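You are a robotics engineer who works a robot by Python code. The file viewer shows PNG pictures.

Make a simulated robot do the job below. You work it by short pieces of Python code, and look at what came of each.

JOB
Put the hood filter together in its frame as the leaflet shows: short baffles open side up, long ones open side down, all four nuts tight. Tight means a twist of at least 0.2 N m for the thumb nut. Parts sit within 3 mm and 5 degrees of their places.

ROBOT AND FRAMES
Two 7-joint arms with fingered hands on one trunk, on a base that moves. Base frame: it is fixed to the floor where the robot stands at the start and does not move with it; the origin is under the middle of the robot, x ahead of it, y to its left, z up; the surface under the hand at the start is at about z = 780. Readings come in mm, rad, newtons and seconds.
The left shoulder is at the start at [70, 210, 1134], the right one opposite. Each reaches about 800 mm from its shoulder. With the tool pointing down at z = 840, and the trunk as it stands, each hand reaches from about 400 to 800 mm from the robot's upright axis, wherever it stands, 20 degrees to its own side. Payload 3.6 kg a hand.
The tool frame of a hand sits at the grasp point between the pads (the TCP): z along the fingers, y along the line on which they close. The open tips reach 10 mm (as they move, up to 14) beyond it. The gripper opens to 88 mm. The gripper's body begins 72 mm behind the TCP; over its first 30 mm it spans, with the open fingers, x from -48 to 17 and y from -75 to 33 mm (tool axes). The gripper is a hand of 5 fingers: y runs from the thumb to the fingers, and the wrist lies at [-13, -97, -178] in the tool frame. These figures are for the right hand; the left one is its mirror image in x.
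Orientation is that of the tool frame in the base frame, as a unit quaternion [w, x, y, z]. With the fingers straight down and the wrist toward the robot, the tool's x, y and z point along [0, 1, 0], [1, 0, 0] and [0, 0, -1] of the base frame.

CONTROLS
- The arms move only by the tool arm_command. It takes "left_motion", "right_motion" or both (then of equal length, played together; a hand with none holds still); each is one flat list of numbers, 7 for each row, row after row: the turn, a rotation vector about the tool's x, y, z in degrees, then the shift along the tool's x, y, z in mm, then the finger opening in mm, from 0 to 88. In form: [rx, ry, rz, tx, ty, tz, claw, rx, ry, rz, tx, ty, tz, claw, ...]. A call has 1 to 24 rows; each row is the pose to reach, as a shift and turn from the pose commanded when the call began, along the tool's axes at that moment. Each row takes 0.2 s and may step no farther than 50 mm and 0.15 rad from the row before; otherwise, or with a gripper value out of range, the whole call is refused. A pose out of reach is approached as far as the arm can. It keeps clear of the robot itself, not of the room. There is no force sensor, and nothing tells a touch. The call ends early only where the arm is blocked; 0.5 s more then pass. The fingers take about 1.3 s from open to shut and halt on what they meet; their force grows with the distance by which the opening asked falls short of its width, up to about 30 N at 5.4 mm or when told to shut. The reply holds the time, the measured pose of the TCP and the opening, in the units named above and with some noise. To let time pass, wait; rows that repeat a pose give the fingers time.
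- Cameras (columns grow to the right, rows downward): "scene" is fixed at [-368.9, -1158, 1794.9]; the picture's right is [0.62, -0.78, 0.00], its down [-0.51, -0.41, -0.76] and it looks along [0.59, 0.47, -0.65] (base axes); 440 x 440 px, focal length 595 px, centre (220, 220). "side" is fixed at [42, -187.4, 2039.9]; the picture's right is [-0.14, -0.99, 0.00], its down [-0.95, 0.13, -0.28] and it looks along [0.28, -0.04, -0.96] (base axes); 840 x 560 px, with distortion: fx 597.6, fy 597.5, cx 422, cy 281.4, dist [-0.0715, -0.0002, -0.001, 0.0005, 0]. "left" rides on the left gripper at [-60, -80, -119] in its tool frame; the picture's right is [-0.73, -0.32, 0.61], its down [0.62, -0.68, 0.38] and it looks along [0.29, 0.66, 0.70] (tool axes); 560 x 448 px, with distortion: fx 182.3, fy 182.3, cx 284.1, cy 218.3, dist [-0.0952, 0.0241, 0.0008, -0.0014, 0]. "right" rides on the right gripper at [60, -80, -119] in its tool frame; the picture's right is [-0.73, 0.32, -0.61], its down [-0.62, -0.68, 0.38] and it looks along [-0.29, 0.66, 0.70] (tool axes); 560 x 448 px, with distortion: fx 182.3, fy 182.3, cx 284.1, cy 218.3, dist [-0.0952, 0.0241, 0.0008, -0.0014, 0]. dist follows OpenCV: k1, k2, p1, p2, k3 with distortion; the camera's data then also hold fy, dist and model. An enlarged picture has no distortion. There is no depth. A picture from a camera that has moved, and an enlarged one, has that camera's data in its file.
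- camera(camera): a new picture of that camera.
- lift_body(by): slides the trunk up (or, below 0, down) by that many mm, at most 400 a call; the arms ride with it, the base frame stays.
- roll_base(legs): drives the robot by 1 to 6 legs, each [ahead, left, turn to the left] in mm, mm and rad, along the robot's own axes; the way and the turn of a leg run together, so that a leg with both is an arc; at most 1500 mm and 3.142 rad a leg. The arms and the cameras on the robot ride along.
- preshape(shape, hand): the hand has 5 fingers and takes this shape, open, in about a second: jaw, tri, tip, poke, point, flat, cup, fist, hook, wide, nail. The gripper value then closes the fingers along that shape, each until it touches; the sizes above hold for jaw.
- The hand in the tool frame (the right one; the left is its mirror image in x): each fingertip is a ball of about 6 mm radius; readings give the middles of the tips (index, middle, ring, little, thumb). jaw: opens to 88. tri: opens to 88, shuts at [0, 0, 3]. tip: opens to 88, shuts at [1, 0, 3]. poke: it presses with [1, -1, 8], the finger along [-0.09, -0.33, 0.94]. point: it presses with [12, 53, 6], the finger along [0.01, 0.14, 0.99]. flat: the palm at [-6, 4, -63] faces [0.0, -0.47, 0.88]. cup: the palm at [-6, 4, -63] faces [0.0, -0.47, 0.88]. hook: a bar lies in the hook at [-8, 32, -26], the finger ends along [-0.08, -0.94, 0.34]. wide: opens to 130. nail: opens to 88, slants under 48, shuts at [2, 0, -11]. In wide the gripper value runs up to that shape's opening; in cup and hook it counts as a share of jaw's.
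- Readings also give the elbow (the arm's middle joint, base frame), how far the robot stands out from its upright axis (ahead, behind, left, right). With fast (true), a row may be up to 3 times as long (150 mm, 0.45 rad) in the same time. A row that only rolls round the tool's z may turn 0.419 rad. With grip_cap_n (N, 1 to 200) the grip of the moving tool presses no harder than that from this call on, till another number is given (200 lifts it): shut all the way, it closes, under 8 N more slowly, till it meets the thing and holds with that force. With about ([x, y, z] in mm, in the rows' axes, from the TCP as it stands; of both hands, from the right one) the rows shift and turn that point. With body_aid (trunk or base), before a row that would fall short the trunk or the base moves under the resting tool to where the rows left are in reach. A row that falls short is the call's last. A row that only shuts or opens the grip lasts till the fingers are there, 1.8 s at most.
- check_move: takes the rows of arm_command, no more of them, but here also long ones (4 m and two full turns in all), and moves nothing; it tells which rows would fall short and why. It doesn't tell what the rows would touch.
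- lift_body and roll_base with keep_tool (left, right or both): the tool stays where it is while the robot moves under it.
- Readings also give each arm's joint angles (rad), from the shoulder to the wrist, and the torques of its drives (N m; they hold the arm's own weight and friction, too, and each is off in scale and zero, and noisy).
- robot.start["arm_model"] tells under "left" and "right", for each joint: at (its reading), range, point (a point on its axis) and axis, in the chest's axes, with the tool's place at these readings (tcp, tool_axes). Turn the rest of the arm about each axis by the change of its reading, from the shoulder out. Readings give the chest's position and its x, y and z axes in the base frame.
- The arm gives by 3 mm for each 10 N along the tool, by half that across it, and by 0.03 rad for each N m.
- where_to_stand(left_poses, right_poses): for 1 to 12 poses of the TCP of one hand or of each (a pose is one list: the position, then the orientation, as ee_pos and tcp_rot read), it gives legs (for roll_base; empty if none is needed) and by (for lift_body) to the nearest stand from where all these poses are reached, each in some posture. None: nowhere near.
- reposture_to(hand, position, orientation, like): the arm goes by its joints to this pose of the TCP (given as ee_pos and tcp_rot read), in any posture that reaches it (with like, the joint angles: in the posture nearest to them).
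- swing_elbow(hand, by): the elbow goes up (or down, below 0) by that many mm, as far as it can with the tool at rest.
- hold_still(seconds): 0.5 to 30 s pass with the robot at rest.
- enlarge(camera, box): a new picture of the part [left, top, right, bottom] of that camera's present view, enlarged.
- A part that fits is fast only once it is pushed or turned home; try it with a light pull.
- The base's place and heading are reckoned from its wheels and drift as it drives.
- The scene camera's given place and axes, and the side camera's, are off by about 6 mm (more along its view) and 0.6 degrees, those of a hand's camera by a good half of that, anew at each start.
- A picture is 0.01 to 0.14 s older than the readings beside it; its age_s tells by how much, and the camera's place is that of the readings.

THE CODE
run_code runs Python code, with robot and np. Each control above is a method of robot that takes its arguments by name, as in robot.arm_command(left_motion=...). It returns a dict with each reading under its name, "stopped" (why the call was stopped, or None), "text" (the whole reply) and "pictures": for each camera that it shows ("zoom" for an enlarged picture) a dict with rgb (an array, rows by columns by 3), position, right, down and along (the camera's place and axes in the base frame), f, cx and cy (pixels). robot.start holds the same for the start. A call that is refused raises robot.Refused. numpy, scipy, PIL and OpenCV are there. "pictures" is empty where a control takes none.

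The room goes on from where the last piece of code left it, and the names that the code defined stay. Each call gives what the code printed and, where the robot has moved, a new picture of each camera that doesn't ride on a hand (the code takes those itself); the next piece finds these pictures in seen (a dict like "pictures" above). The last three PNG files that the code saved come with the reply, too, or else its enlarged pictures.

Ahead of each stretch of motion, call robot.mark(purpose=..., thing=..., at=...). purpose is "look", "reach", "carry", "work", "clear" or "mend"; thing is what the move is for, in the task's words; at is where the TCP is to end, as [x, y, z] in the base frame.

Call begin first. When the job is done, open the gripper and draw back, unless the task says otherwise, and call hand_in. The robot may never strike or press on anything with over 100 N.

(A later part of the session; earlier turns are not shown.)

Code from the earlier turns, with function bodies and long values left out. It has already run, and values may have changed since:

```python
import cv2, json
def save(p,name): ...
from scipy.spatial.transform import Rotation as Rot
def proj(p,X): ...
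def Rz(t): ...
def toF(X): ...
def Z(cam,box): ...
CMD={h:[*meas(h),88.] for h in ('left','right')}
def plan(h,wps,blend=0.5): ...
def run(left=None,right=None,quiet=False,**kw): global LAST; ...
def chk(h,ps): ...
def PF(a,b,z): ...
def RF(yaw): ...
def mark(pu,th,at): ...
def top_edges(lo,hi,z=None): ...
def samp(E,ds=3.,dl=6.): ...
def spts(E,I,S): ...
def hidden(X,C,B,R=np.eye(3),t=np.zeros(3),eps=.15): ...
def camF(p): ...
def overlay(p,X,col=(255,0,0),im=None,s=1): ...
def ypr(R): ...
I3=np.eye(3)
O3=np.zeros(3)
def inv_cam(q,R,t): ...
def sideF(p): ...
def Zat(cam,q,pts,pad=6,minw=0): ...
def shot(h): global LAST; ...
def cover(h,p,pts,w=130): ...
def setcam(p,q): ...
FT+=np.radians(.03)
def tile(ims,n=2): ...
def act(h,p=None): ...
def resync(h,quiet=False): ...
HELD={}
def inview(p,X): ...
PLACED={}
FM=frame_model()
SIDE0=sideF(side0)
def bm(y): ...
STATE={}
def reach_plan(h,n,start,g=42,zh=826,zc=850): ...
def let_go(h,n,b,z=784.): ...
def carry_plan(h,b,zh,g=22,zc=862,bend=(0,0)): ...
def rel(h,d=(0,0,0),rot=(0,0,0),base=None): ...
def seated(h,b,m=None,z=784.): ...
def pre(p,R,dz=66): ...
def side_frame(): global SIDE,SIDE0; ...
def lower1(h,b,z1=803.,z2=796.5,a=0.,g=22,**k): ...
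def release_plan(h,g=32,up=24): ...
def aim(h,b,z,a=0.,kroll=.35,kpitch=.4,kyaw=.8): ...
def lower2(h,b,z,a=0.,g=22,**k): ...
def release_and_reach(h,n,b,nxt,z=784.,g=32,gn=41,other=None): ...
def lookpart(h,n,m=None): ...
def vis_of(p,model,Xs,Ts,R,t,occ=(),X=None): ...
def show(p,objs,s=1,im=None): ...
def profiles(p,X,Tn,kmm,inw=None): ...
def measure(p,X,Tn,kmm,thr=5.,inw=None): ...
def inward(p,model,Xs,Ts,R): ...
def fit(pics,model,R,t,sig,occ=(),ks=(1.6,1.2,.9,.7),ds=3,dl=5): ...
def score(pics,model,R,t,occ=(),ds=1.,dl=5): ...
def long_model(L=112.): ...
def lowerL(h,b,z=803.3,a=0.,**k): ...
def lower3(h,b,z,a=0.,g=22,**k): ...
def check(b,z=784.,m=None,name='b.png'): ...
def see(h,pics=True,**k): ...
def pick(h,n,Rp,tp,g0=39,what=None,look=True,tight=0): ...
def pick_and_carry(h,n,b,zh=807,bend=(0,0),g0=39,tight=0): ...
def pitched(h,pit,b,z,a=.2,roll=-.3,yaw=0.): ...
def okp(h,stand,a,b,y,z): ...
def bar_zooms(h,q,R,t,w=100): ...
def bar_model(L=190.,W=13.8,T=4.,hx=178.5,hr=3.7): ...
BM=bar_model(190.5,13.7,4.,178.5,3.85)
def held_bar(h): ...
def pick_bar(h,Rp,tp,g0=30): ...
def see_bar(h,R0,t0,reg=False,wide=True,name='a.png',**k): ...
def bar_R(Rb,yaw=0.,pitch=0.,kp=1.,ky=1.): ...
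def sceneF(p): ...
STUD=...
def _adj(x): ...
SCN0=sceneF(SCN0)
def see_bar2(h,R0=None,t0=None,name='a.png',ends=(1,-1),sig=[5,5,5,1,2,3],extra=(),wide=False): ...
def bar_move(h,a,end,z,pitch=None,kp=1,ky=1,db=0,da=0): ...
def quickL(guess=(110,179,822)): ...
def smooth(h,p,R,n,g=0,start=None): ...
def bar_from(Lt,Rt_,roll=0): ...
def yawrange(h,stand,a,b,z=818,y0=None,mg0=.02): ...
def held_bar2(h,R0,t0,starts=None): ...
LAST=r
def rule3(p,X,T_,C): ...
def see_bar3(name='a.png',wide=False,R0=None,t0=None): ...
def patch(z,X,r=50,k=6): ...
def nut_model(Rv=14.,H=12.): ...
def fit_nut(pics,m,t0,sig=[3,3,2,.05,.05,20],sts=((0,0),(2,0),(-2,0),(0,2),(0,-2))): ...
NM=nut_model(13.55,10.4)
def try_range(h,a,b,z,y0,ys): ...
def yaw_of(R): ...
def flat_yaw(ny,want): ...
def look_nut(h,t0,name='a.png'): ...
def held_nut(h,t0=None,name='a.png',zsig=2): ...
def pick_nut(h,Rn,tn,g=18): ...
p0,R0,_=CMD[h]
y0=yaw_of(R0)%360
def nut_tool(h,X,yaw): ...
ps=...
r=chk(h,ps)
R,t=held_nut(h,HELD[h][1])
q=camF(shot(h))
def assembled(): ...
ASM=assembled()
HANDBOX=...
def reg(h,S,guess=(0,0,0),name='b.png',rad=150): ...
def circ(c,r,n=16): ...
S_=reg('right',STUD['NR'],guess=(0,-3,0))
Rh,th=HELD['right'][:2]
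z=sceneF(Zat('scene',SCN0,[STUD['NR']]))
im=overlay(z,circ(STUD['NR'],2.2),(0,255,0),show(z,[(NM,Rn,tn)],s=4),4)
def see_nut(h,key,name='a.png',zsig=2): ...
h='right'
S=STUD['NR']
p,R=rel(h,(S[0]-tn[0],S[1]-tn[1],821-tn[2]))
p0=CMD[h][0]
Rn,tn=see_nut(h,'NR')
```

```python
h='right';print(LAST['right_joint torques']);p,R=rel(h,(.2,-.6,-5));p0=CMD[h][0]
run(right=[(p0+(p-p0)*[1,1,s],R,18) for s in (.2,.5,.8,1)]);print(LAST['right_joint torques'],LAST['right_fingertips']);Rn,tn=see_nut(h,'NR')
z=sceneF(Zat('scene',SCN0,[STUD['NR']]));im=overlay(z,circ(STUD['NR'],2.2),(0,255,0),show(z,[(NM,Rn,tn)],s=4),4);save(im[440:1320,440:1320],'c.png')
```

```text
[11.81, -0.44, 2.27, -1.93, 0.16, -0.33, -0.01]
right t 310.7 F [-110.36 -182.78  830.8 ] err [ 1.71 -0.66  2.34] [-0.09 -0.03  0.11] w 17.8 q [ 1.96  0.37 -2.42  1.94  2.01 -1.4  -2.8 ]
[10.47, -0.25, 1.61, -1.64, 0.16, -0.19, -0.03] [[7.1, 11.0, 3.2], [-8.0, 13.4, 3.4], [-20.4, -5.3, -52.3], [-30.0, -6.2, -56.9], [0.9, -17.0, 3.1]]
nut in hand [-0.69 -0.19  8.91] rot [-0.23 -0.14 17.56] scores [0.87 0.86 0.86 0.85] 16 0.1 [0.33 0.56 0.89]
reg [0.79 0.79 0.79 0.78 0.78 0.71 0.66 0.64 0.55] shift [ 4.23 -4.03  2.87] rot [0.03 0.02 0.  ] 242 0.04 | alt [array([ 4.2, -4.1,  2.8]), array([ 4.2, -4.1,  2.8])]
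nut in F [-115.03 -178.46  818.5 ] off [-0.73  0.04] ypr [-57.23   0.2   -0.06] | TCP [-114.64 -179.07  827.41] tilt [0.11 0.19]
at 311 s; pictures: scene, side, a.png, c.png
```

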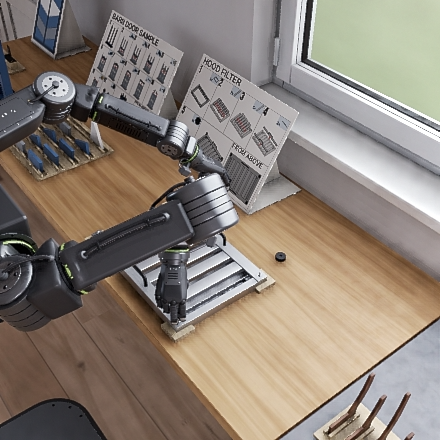

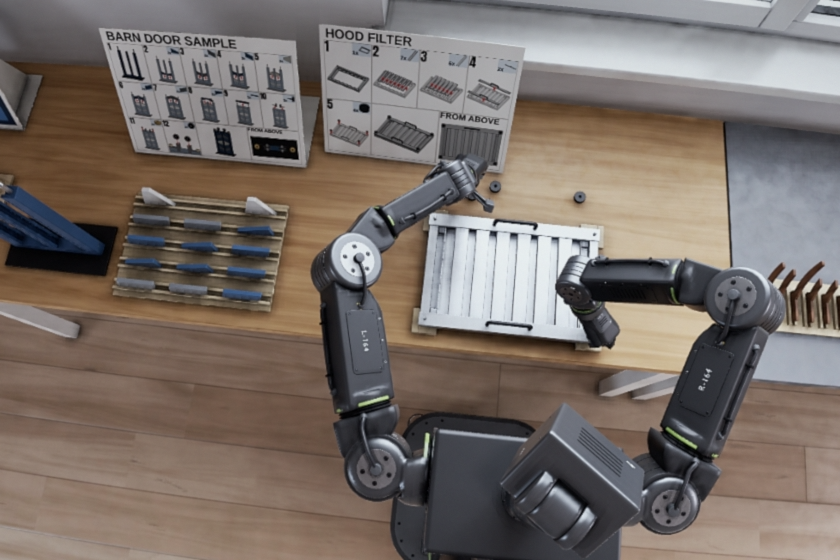

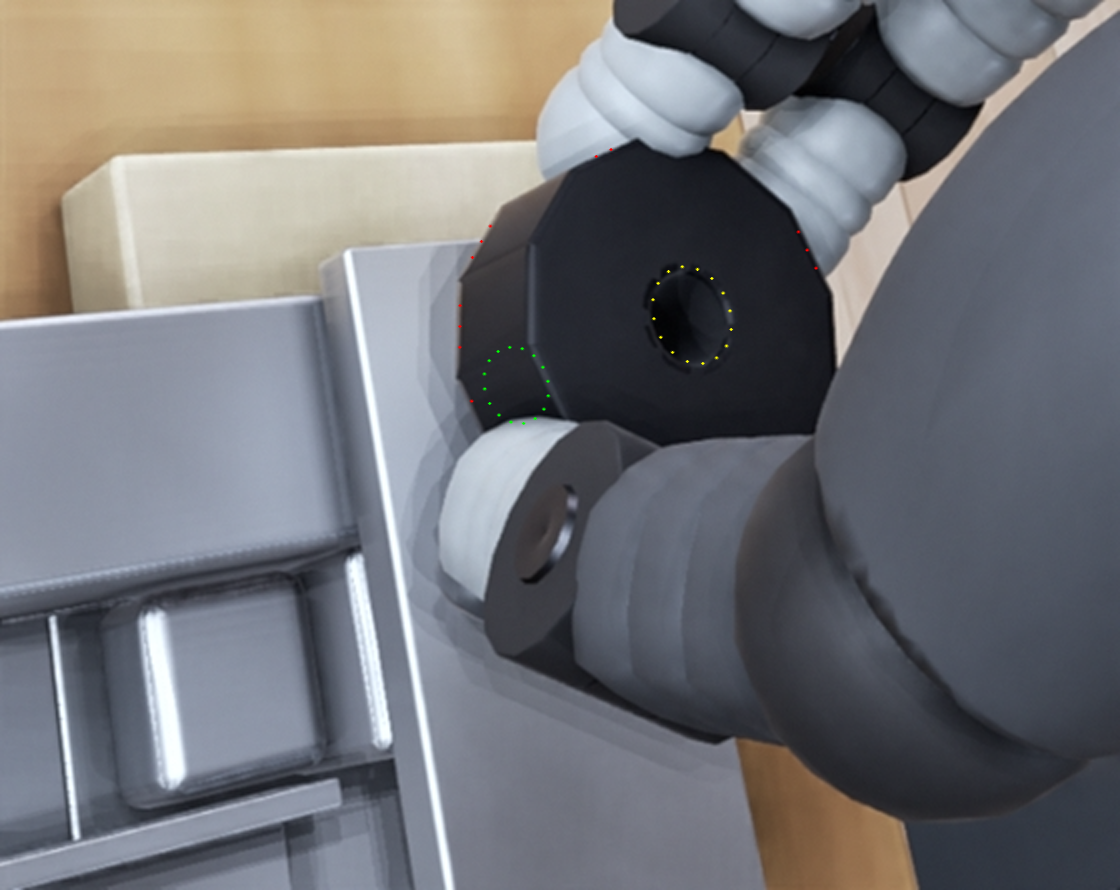

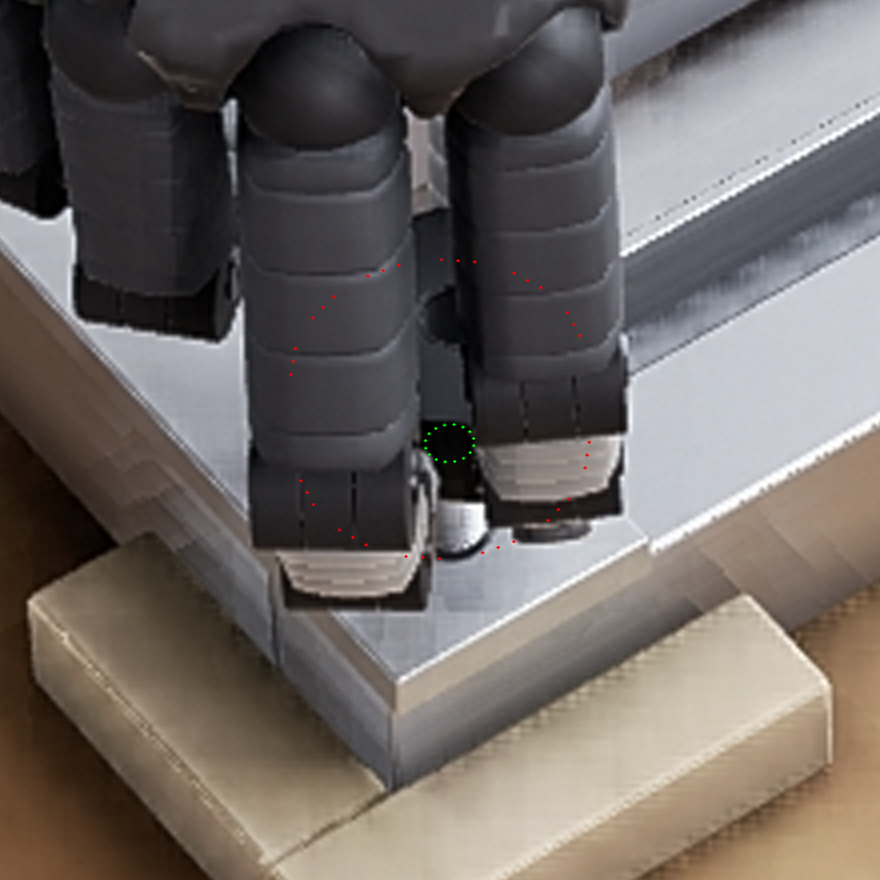

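```python
S_=STATE['right'];c=S_['q']['position'];ray_=(c-STUD['NR']+[0,0,12]);ray_/=ray_[2];print(ray_)
zc=sceneF(Zat('scene',SCN0,[STUD['NR']]));ims=[]
u,v=proj(zc,STUD['NR']+[0,0,4])[0].astype(int)
g=np.clip(255*(zc['rgb']/255.)**.55,0,255).astype(np.uint8);zg=dict(zc,rgb=g)
for d in (0,1.5,3):
    t2=tn+ray_*d;im=show(zg,[(NM,Rn,t2)],s=6);im=overlay(zg,circ(t2+[0,0,10.4],3.5),(255,255,0),im,6);im=overlay(zg,circ(STUD['NR']-[0,0,11.9],3),(0,255,0),im,6)
    ims.append(im[(v-55)*6:(v+55)*6,(u-45)*6:(u+45)*6]);print(d,t2)
save(tile(ims,3),'a.png')
```

```text
[0.68 0.16 1.  ]
0 [-115.03 -178.46  818.5 ]
1.5 [-114.01 -178.22  820.  ]
3 [-112.99 -177.99  821.5 ]
at 311 s; pictures: a.png
```

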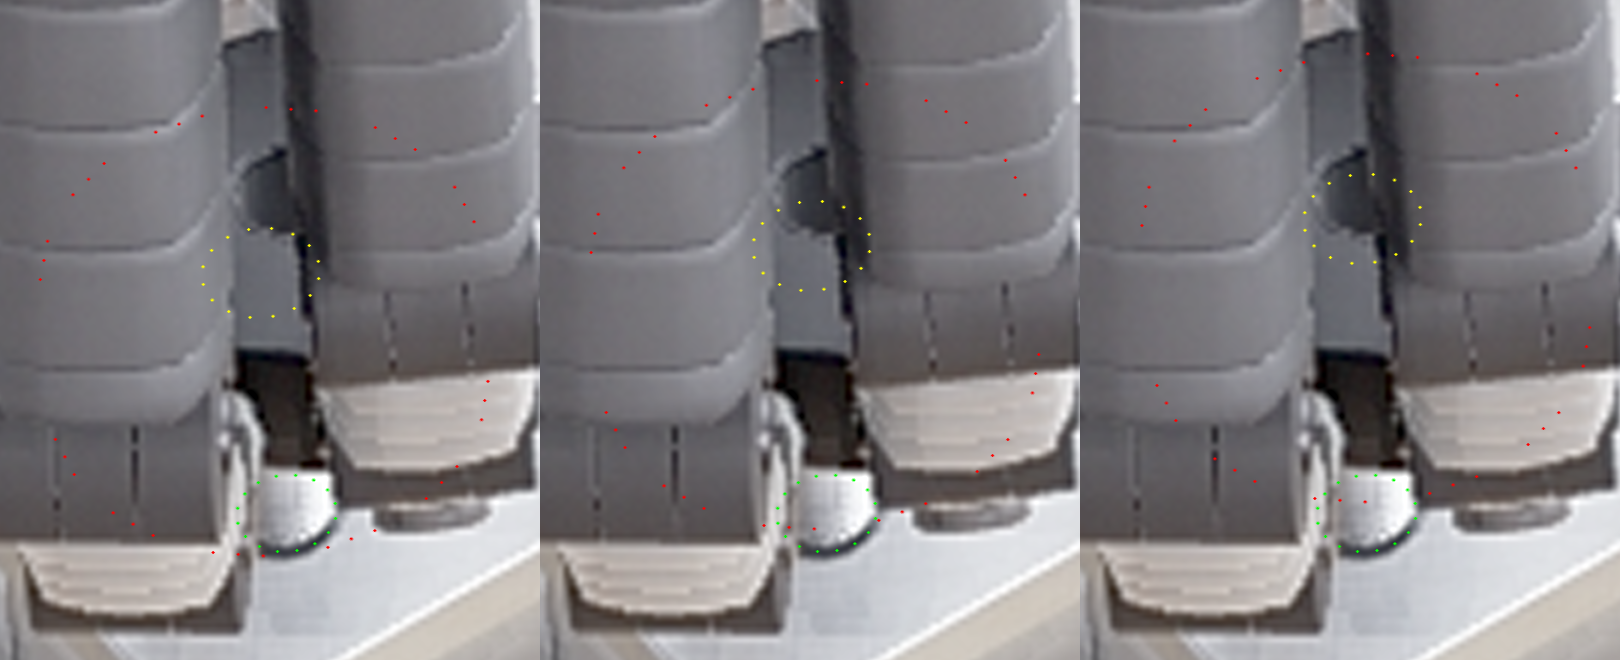

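```python
def gam(z,g=.55): return dict(z,rgb=np.clip(255*(z['rgb']/255.)**g,0,255).astype(np.uint8))
qL=camF(shot('left'));zl=setcam(Zat('left',qL,[[214,48,787]]),qL)
qR=STATE['right']['q']
z3=sceneF(Zat('scene',SCN0,[[209,-146,787]]));s3=sideF(Zat('side',SIDE0,[[209,-146,787]]))
o=fit_nut([z3,s3],NM,[211,-146,782.5]);sc,R3,t3,inf=o[0];print(sc,t3,ypr(R3),inf)
u,v=proj(z3,t3+[0,0,5])[0].astype(int);im=show(gam(z3),[(NM,R3,t3)],s=8)[(v-40)*8:(v+40)*8,(u-45)*8:(u+45)*8]
zl2=Z('side',[352,98,375,116]);save(im,'a.png');save(gam(zl2),'b.png')
zl3=Zat('left',qL,[PF(330,330,880)*0+[300,345,860]]);save(zl3,'c.png')
```

```text
0.7465380986531576 [ 209.33 -146.81  783.23] [ 2.2  0.  -0. ] {'n': 66, 'med': 0.17, 'sd': array([0.1 , 0.07, 0.14, 0.02, 0.02, 2.25]), 'x': array([-1.67, -0.81,  0.73, -0.  ,  0.  , -7.8 ])}
at 311 s; pictures: a.png, b.png, c.png
```

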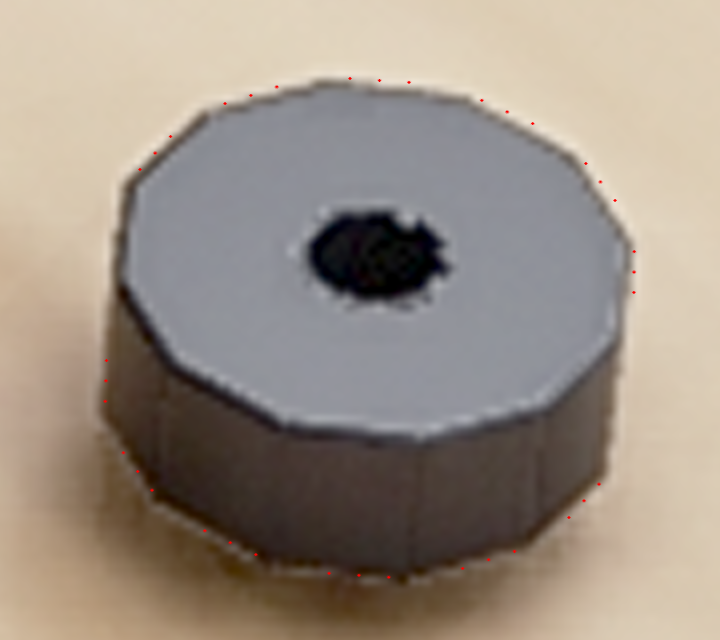

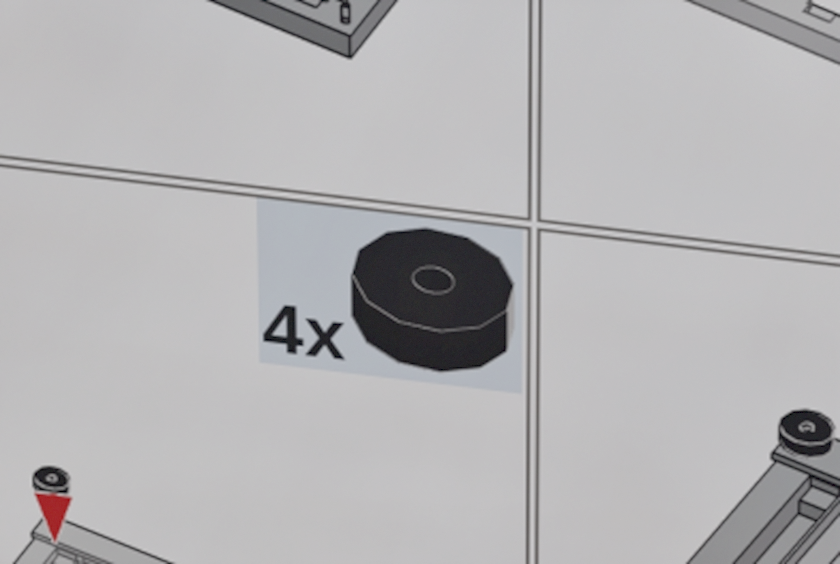

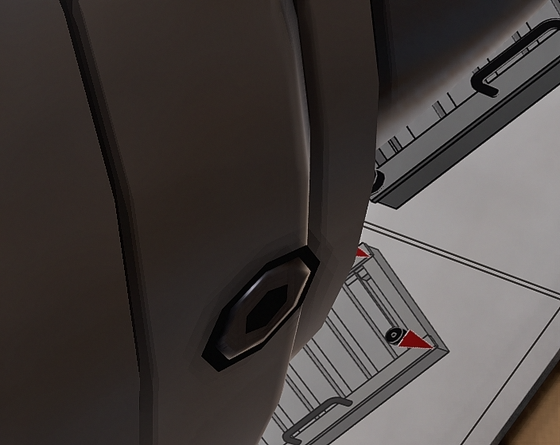

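```python
h='right'
ps=[(*rel(h,d),18) for d in ((0,0,2.3),(-1.3,-.45,2.6),(-2.25,-.75,2.2),(-2.25,-.75,.5),(-2.25,-.75,-1))]
run(right=ps);print(LAST['right_joint torques'],LAST['right_fingertips'])
def reg(h,S,guess=(0,0,0),name='b.png',rad=150,zsig=.15):
    p=shot(h);q=camF(p);P,Rt=act(h,p);Pf,Rf=toF(P),Rz(FT).T@Rt
    Xs,_=spts(ASM[1],*samp(ASM[1],3,12));Xs=Xs[np.linalg.norm(Xs-S,axis=1)<rad];occ=[(HANDBOX[h],Rf,Pf)]
    Xs=Xs[inview(q,Xs)&~hidden(Xs,q['position'],*occ[0])]
    zs=[setcam(Zat(h,q,[S-[0,0,10]]),q)]+[setcam(z,q) for z in cover(h,q,Xs,130)[:4]]
    m=(ASM[0],ASM[1],lambda p,X,T,C:np.linalg.norm(X-S,axis=1)<rad);out=[]
    for s_ in ((0,0,0),(2,2,0),(-2,-2,0),(2,-2,0),(-2,2,0),(0,3.5,0),(0,-3.5,0),(3.5,0,0),(-3.5,0,0)):
        R,t,inf=fit(zs,m,I3,np.array([guess[0],guess[1],ZS[h]],float)+s_,[5,5,zsig,.03,.03,.5],ks=(3.,2.,1.3,.9,.7),occ=occ,ds=2,dl=2.5);out.append((score(zs,m,R,t,occ,ds=2,dl=2.5),R,t,inf))
    out.sort(key=lambda o:-o[0]);sc,R,t,inf=out[0];sh=R@S+t-S;qh=inv_cam(q,R,t)
    print('reg',np.array([o[0] for o in out[:5]]),'shift',sh,'rot',np.degrees(Rot.from_matrix(R).as_rotvec()),inf['n'],inf['med'],'| alt',[(o[1]@S+o[2]-S).round(1) for o in out[1:3]])
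    STATE[h]=dict(P=R.T@(Pf-t),R=R.T@Rf,q=qh,zs=[setcam(z,qh) for z in zs],shift=sh)
    if name: save(tile([show(z,[(m,I3,O3)]) for z in STATE[h]['zs']],3),name)
    return STATE[h]
ZS={'right':-1.,'left':1.}
def scene_nut(key,Rn,tn,name='c.png'):
    S=STUD[key];zc=sceneF(Zat('scene',SCN0,[S]));u,v=proj(zc,S+[0,0,4])[0].astype(int);zg=gam(zc)
    im=show(zg,[(NM,Rn,tn)],s=7);im=overlay(zg,circ(tn+[0,0,10.4],3.5),(255,255,0),im,7);im=overlay(zg,circ(S-[0,0,11.9],3),(0,255,0),im,7)
    save(im[(v-60)*7:(v+60)*7,(u-70)*7:(u+70)*7],name)
STATE[h]['shift']=np.array([1.5,-4.5,-1]);Rn,tn=see_nut(h,'NR');scene_nut('NR',Rn,tn)
```

```text
right t 312.4 F [-113.46 -183.54  827.6 ] err [ 0.87 -0.47  0.14] [-0.09 -0.03 -0.04] w 16.7 q [ 1.96  0.37 -2.42  1.95  2.   -1.4  -2.79]
[11.11, -1.05, 2.07, -1.65, 0.2, -0.36, -0.04] [[7.4, 12.0, 4.6], [-7.8, 15.5, 3.4], [-21.1, -5.3, -49.0], [-31.7, -5.4, -55.2], [-0.6, -17.8, 3.2]]
nut in hand [-0.41 -1.16  9.04] rot [  0.15   0.08 -10.41] scores [0.85 0.85 0.85 0.85] 17 0.09 [0.2  0.37 0.49]
reg [0.76 0.76 0.76 0.68 0.68] shift [ 1.96 -2.11 -1.  ] rot [ 0.   -0.   -0.26] 233 0.07 | alt [array([ 2. , -2.1, -1. ]), array([ 2. , -2.1, -1. ])]
nut in F [-114.16 -178.55  818.49] off [ 0.14 -0.05] ypr [-29.17  -0.05   0.34] | TCP [-114.59 -179.74  827.53] tilt [0.05 0.19]
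at 312 s; pictures: scene, side, a.png, c.png
```

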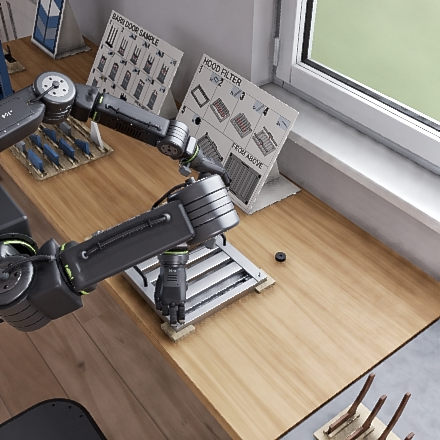

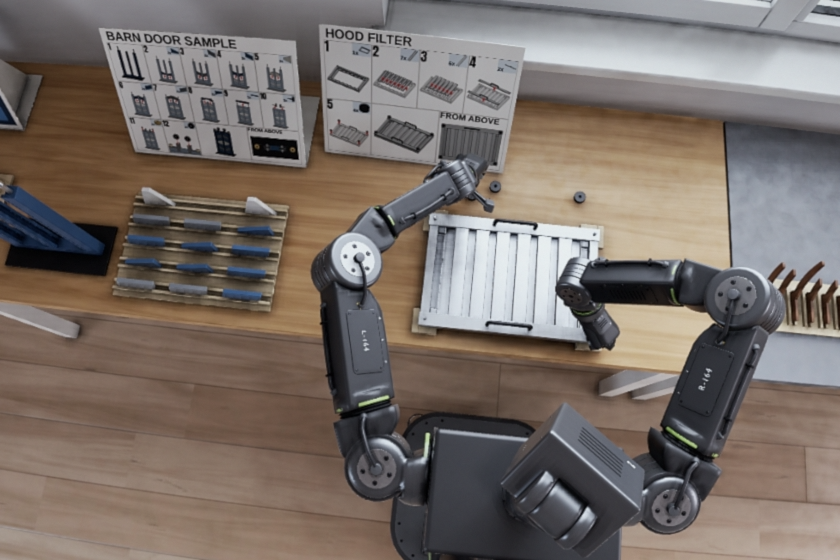

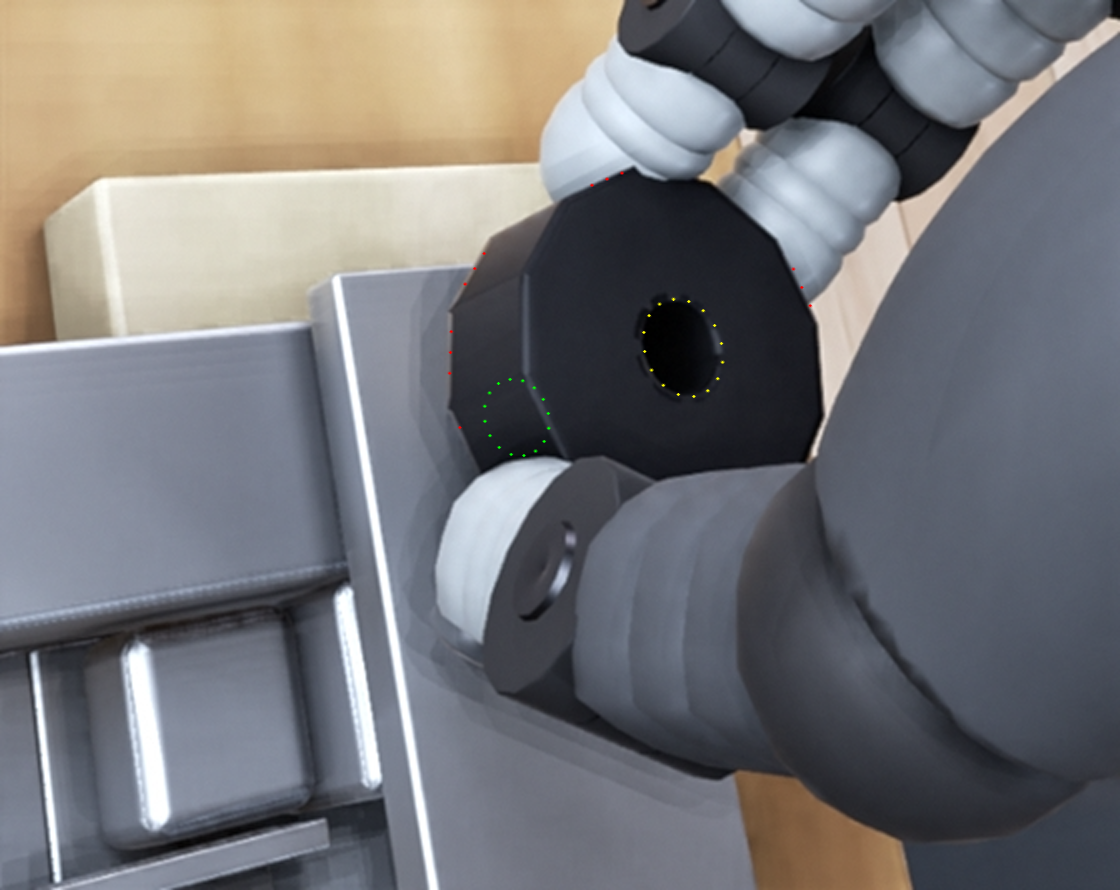

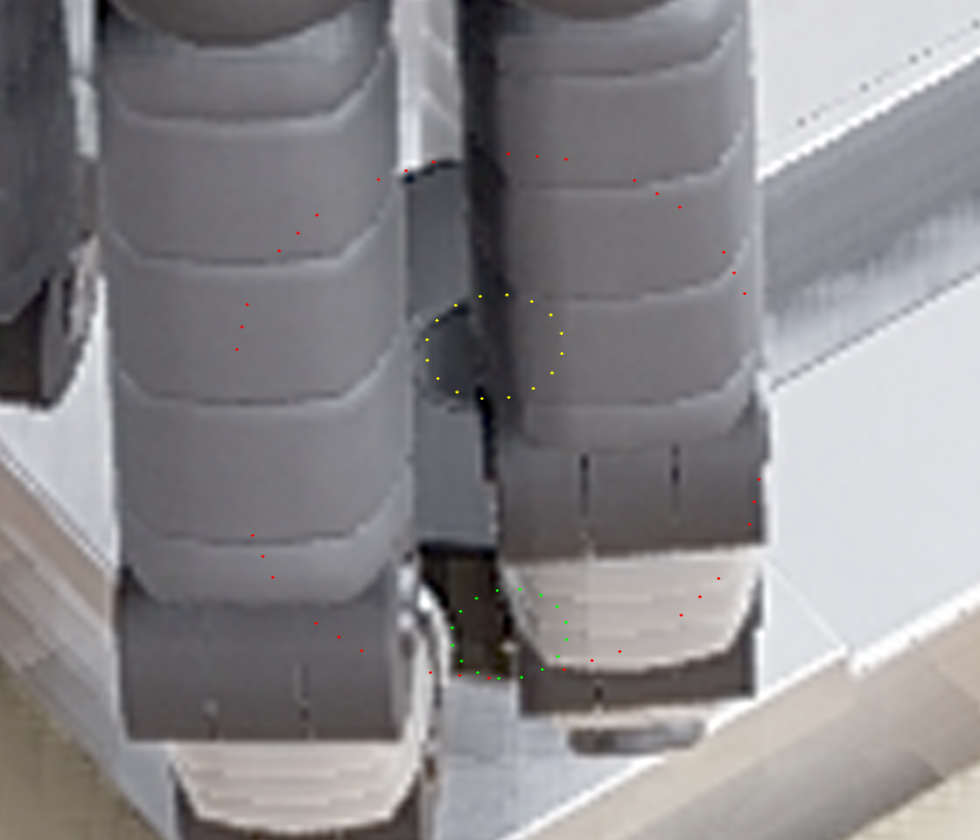

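```python
h='right';ps=[(*rel(h,(0,0,d)),18) for d in (-1,-2.2)]
run(right=ps);print(LAST['right_joint torques'],LAST['right_fingertips']);Rn,tn=see_nut(h,'NR');scene_nut('NR',Rn,tn)
```

```text
right t 313.4 F [-114.21 -182.18  825.5 ] err [0.47 1.03 0.24] [-0.09 -0.03  0.11] w 18.1 q [ 1.97  0.36 -2.44  1.95  2.01 -1.38 -2.8 ]
[12.02, -1.34, 2.28, -2.12, 0.21, -0.25, -0.03] [[6.7, 13.5, 2.8], [-7.8, 15.5, 3.4], [-21.3, -6.1, -47.5], [-31.4, -6.2, -53.3], [0.1, -19.3, 3.6]]
nut in hand [-0.46 -1.84  8.7 ] rot [  0.08   0.01 -10.14] scores [0.85 0.85 0.85 0.85] 17 0.04 [0.21 0.38 0.5 ]
reg [0.74 0.73 0.73 0.73 0.73] shift [ 1.57 -2.52 -0.97] rot [-0.    0.   -0.17] 231 0.07 | alt [array([ 1.6, -2.7, -1. ]), array([ 1.6, -2.7, -1. ])]
nut in F [-112.58 -177.95  817.48] off [1.72 0.55] ypr [-29.44   0.14   0.25] | TCP [-113.39 -179.7   826.17] tilt [-0.05  0.22]
at 313 s; pictures: scene, side, a.png, c.png
```

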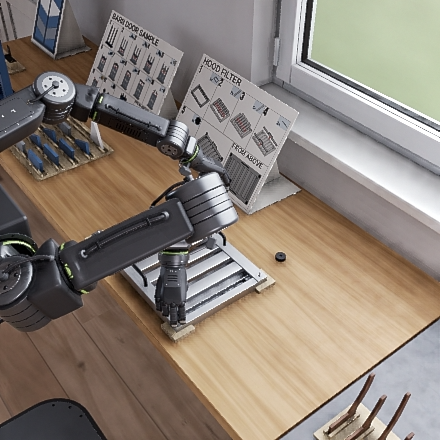

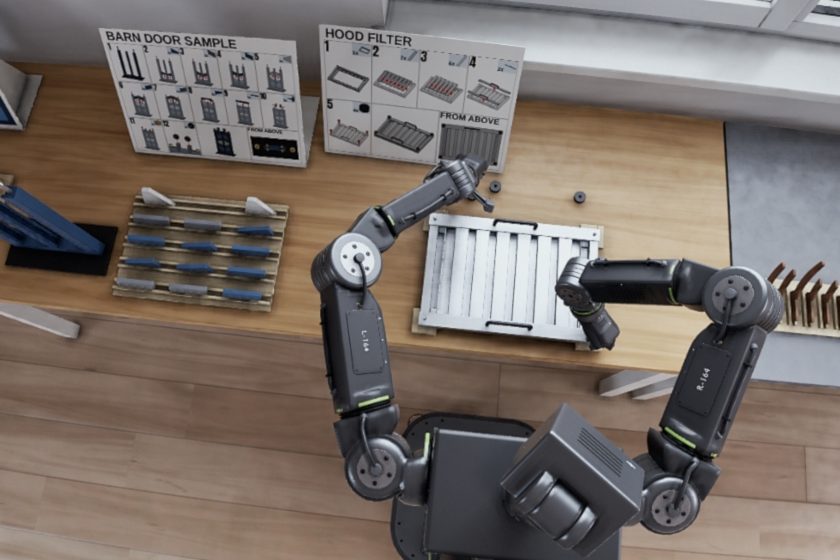

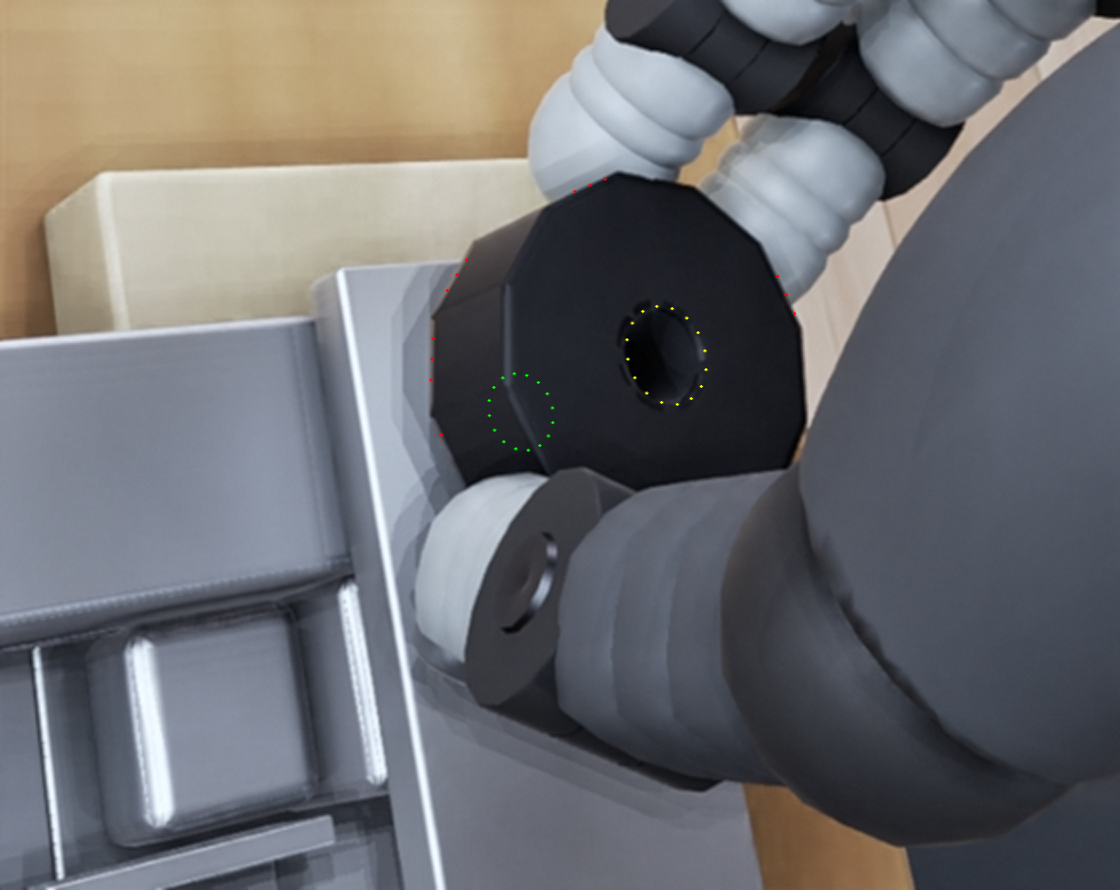

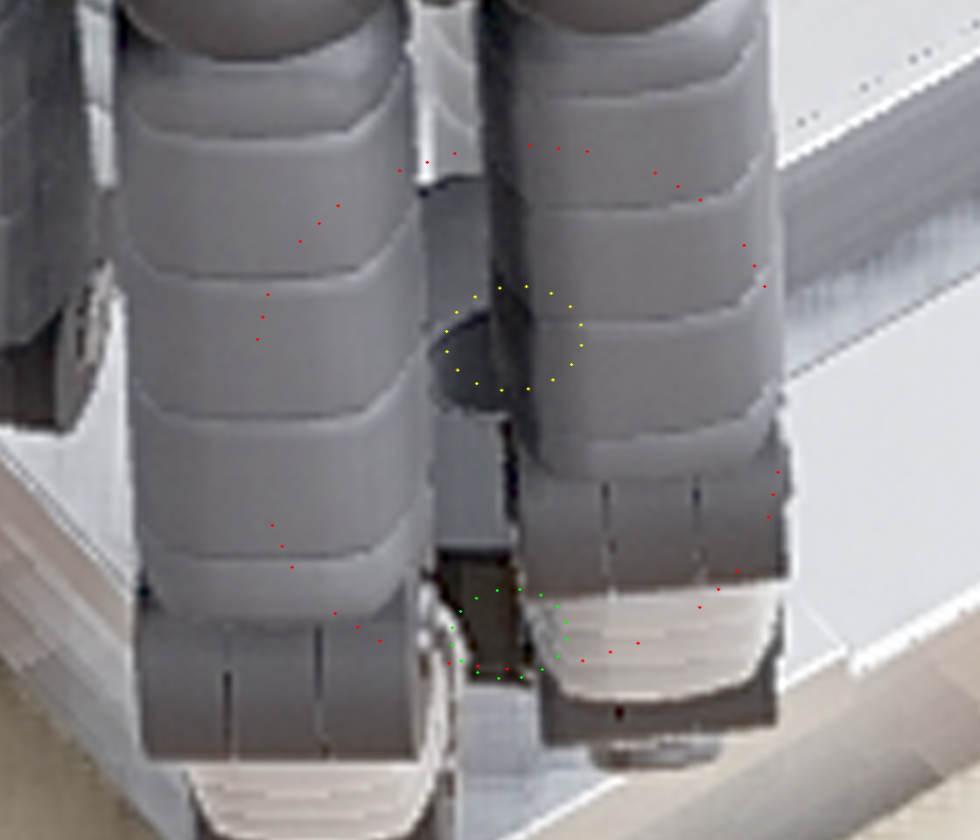

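```python
h='right';ps=[(*rel(h,(0,.3,d)),18) for d in (-1.2,-2.8)]
run(right=ps);print(LAST['right_joint torques'],LAST['right_fingertips']);Rn,tn=see_nut(h,'NR');scene_nut('NR',Rn,tn)
```

```text
right t 314.5 F [-114.72 -183.44  822.9 ] err [-0.4  -0.36  0.44] [-0.09 -0.03  0.11] w 16.9 q [ 1.96  0.36 -2.44  1.95  2.   -1.38 -2.8 ]
[10.55, -1.65, 2.53, -2.05, 0.23, -0.05, -0.08] [[6.7, 13.5, 2.8], [-7.8, 15.5, 3.4], [-21.3, -6.1, -47.5], [-30.6, -7.3, -53.8], [-0.1, -17.9, 2.5]]
nut in hand [-0.08 -1.23  8.65] rot [ 0.09 -0.05 14.87] scores [0.84 0.84 0.84 0.84] 16 0.04 [0.2  0.38 0.49]
reg [0.73 0.73 0.73 0.73 0.73] shift [ 2.49 -3.96 -0.97] rot [ 0.   0.  -0.1] 224 0.07 | alt [array([ 2.5, -4. , -1. ]), array([ 2.5, -4. , -1. ])]
nut in F [-113.1  -178.27  815.65] off [1.2  0.23] ypr [-54.5    0.23   0.27] | TCP [-113.83 -179.3   824.29] tilt [0.05 0.24]
at 314 s; pictures: scene, side, a.png, c.png
```

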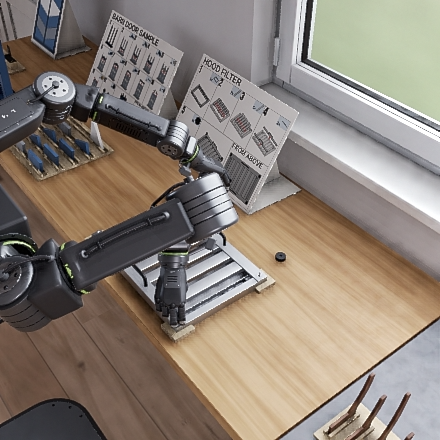

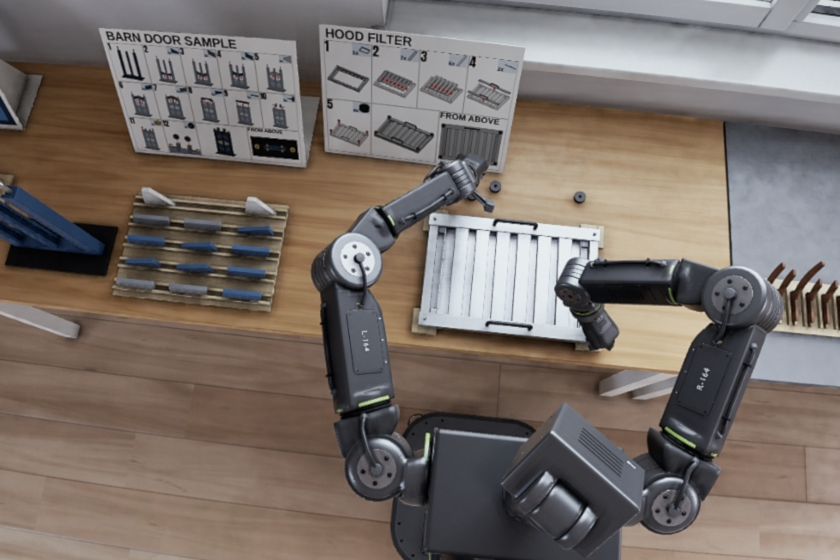

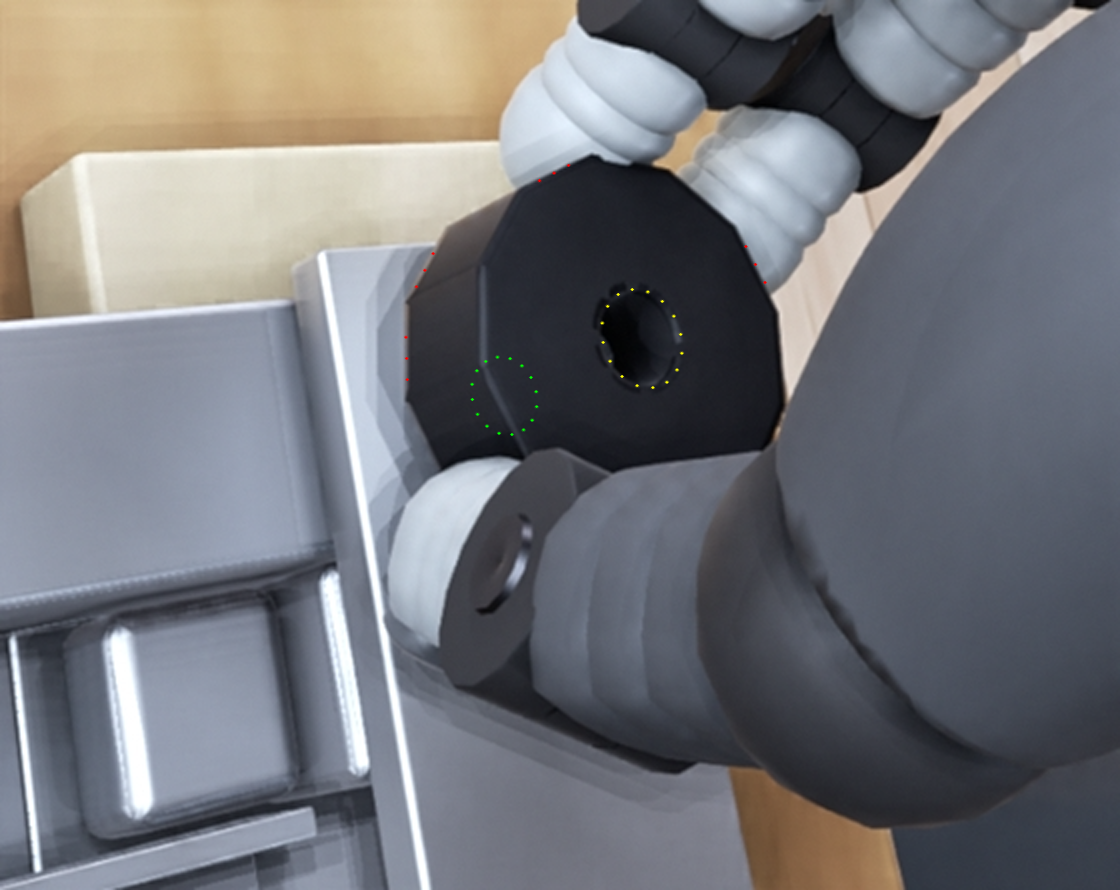

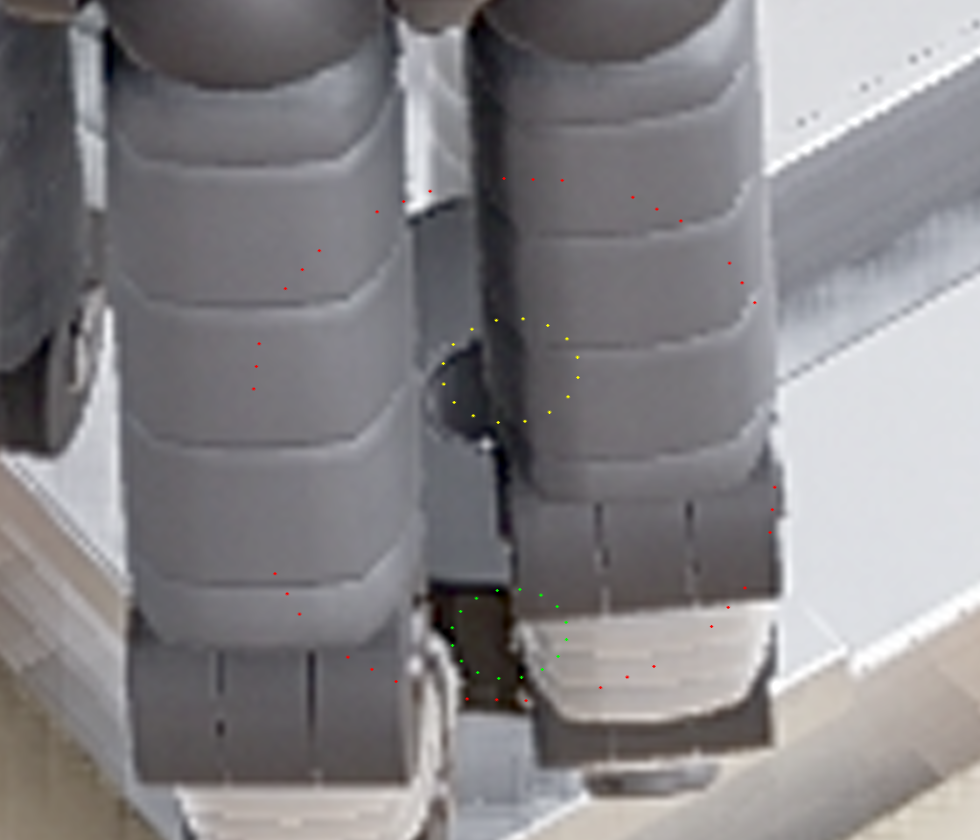

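```python
h='right';ps=[(*rel(h,(0,0,d)),18) for d in (-1.2,-2.8)]
run(right=ps);print(LAST['right_joint torques'],LAST['right_fingertips']);Rn,tn=see_nut(h,'NR');scene_nut('NR',Rn,tn)
```

```text
right t 315.5 F [-113.12 -182.02  821.6 ] err [1.5  0.64 1.94] [-0.09 -0.03  0.11] w 19.3 q [ 1.96  0.35 -2.44  1.94  2.   -1.38 -2.8 ]
[10.25, -1.15, 2.24, -1.94, 0.12, 0.27, -0.07] [[7.7, 13.2, 2.7], [-6.9, 14.9, 3.8], [-21.5, -5.7, -52.4], [-30.8, -5.9, -55.3], [0.0, -17.9, 1.7]]
nut in hand [-0.12 -0.36  7.71] rot [ 0.04 -0.03 15.03] scores [0.84 0.84 0.84 0.84] 14 0.02 [0.25 0.47 0.62]
reg [0.73 0.73 0.73 0.73 0.66] shift [ 1.15 -2.17 -0.98] rot [ 0.    0.   -0.05] 220 0.08 | alt [array([ 1.2, -2.3, -1. ]), array([ 1.2, -2.3, -1. ])]
nut in F [-113.82 -178.5   814.64] off [0.48 0.  ] ypr [-54.7    0.28   0.15] | TCP [-113.95 -178.89  822.35] tilt [-0.05  0.28]
at 316 s; pictures: scene, side, a.png, c.png
```

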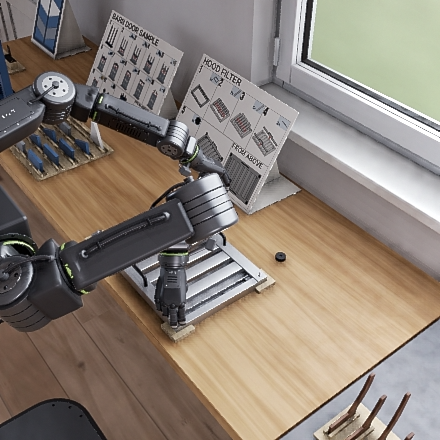

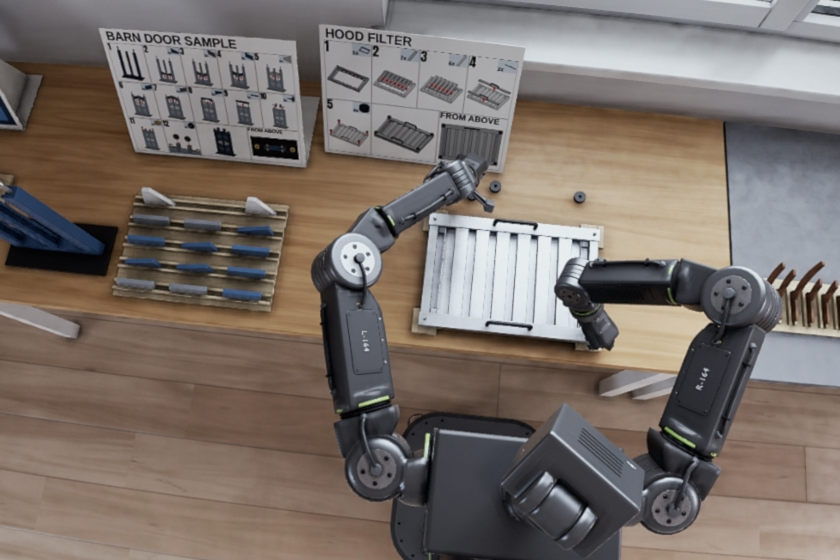

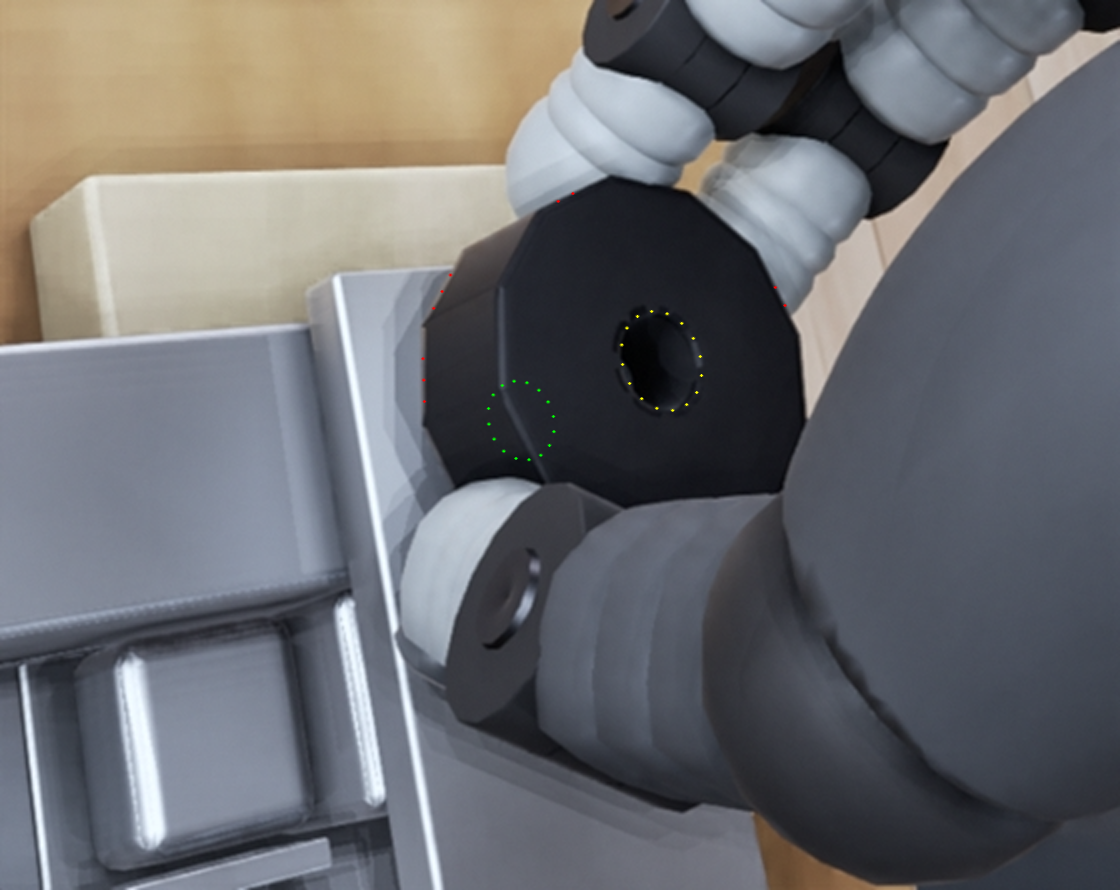

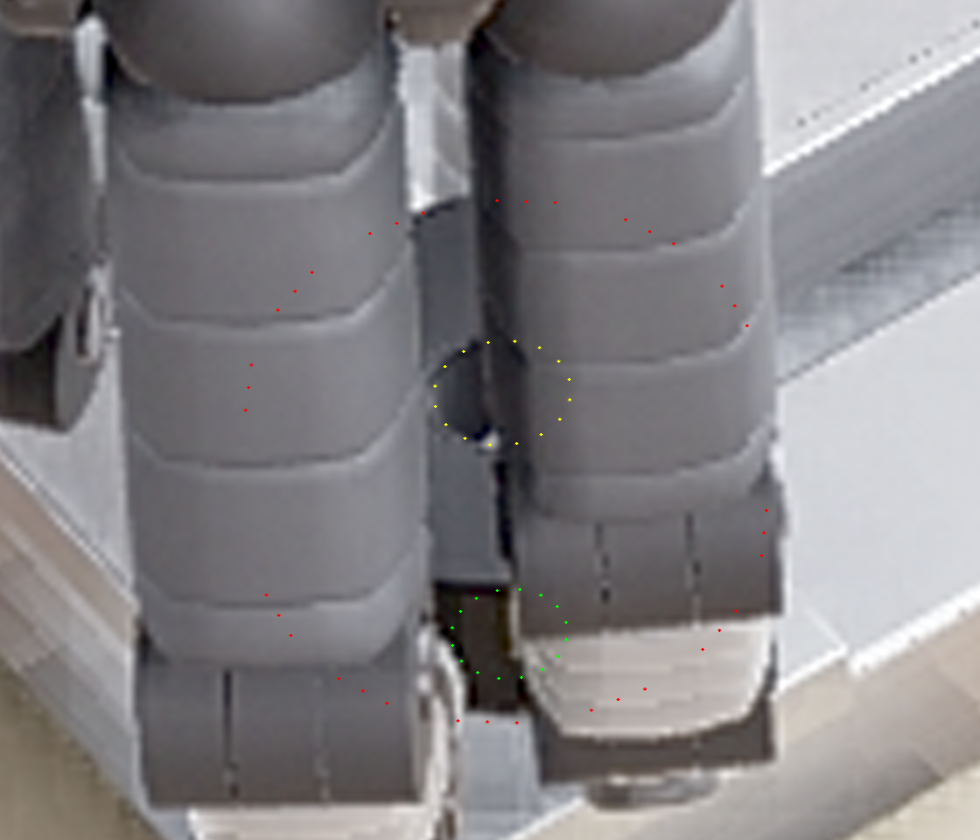

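```python
NC={'right':np.array([0,-.6,0.]),'left':np.array([0,.6,0.])}
def turn_rows(h,dy,dF=(0,0,0),g=18,start=None,step=8.5):
    p0,R0,_=start or CMD[h];n=int(np.ceil(abs(dy)/step));c=p0+R0@NC[h];out=[]
    for k in np.arange(1,n+1)/n:
        R=R0@Rot.from_rotvec([0,0,-np.radians(dy*k)]).as_matrix();out.append((c+Rz(FT)@np.array(dF,float)*k-R@NC[h],R,g))
    return out
h='right';mark('work','thumb nut',CMD[h][0]-[0,0,4]);LOG=[]
def logit(h,key,name='a.png'):
    Rn,tn=see_nut(h,key,name=name);print(LAST[h+'_joint torques'],LAST[h+'_fingertips'][0],LAST[h+'_fingertips'][1],LAST[h+'_fingertips'][4])
    LOG.append(dict(h=h,key=key,yaw=yaw_of(CMD[h][1]),cmd=toF(CMD[h][0]),P=STATE[h]['P'],held=HELD[h][1].copy(),tn=tn,ny=ypr(Rn)[0]));return Rn,tn
run(right=turn_rows(h,-60,(0,0,-.3)));Rn,tn=logit(h,'NR');scene_nut('NR',Rn,tn)
```

```text
right t 317.8 F [-114.09 -183.08  821.6 ] err [ 0.37 -0.76  2.24] [0.02 0.01 0.34] w 18.1 q [ 1.89  0.62 -2.39  1.81  2.35 -1.23 -2.26]
nut in hand [-0.38  0.56  7.87] rot [-0.04 -0.04 16.19] scores [0.83 0.83 0.83 0.82] 12 0.02 [0.21 0.4  0.51]
reg [0.69 0.69 0.68 0.68 0.68] shift [ 3.28 -3.74 -1.01] rot [ 0.    0.   -0.44] 124 0.14 | alt [array([-0.2, -3.7, -1. ]), array([-3.7, -3.7, -1. ])]
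nut in F [-117.23 -177.12  812.67] off [-2.93  1.38] ypr [-115.33    0.52   -0.05] | TCP [-116.77 -177.65  820.54] tilt [0.2  0.45]
[11.27, -1.36, 2.73, -2.42, 0.05, 0.36, -0.08] [7.3, 12.1, 3.5] [-7.1, 15.2, 4.1] [0.8, -16.2, 3.1]
at 318 s; pictures: scene, side, a.png, c.png
```

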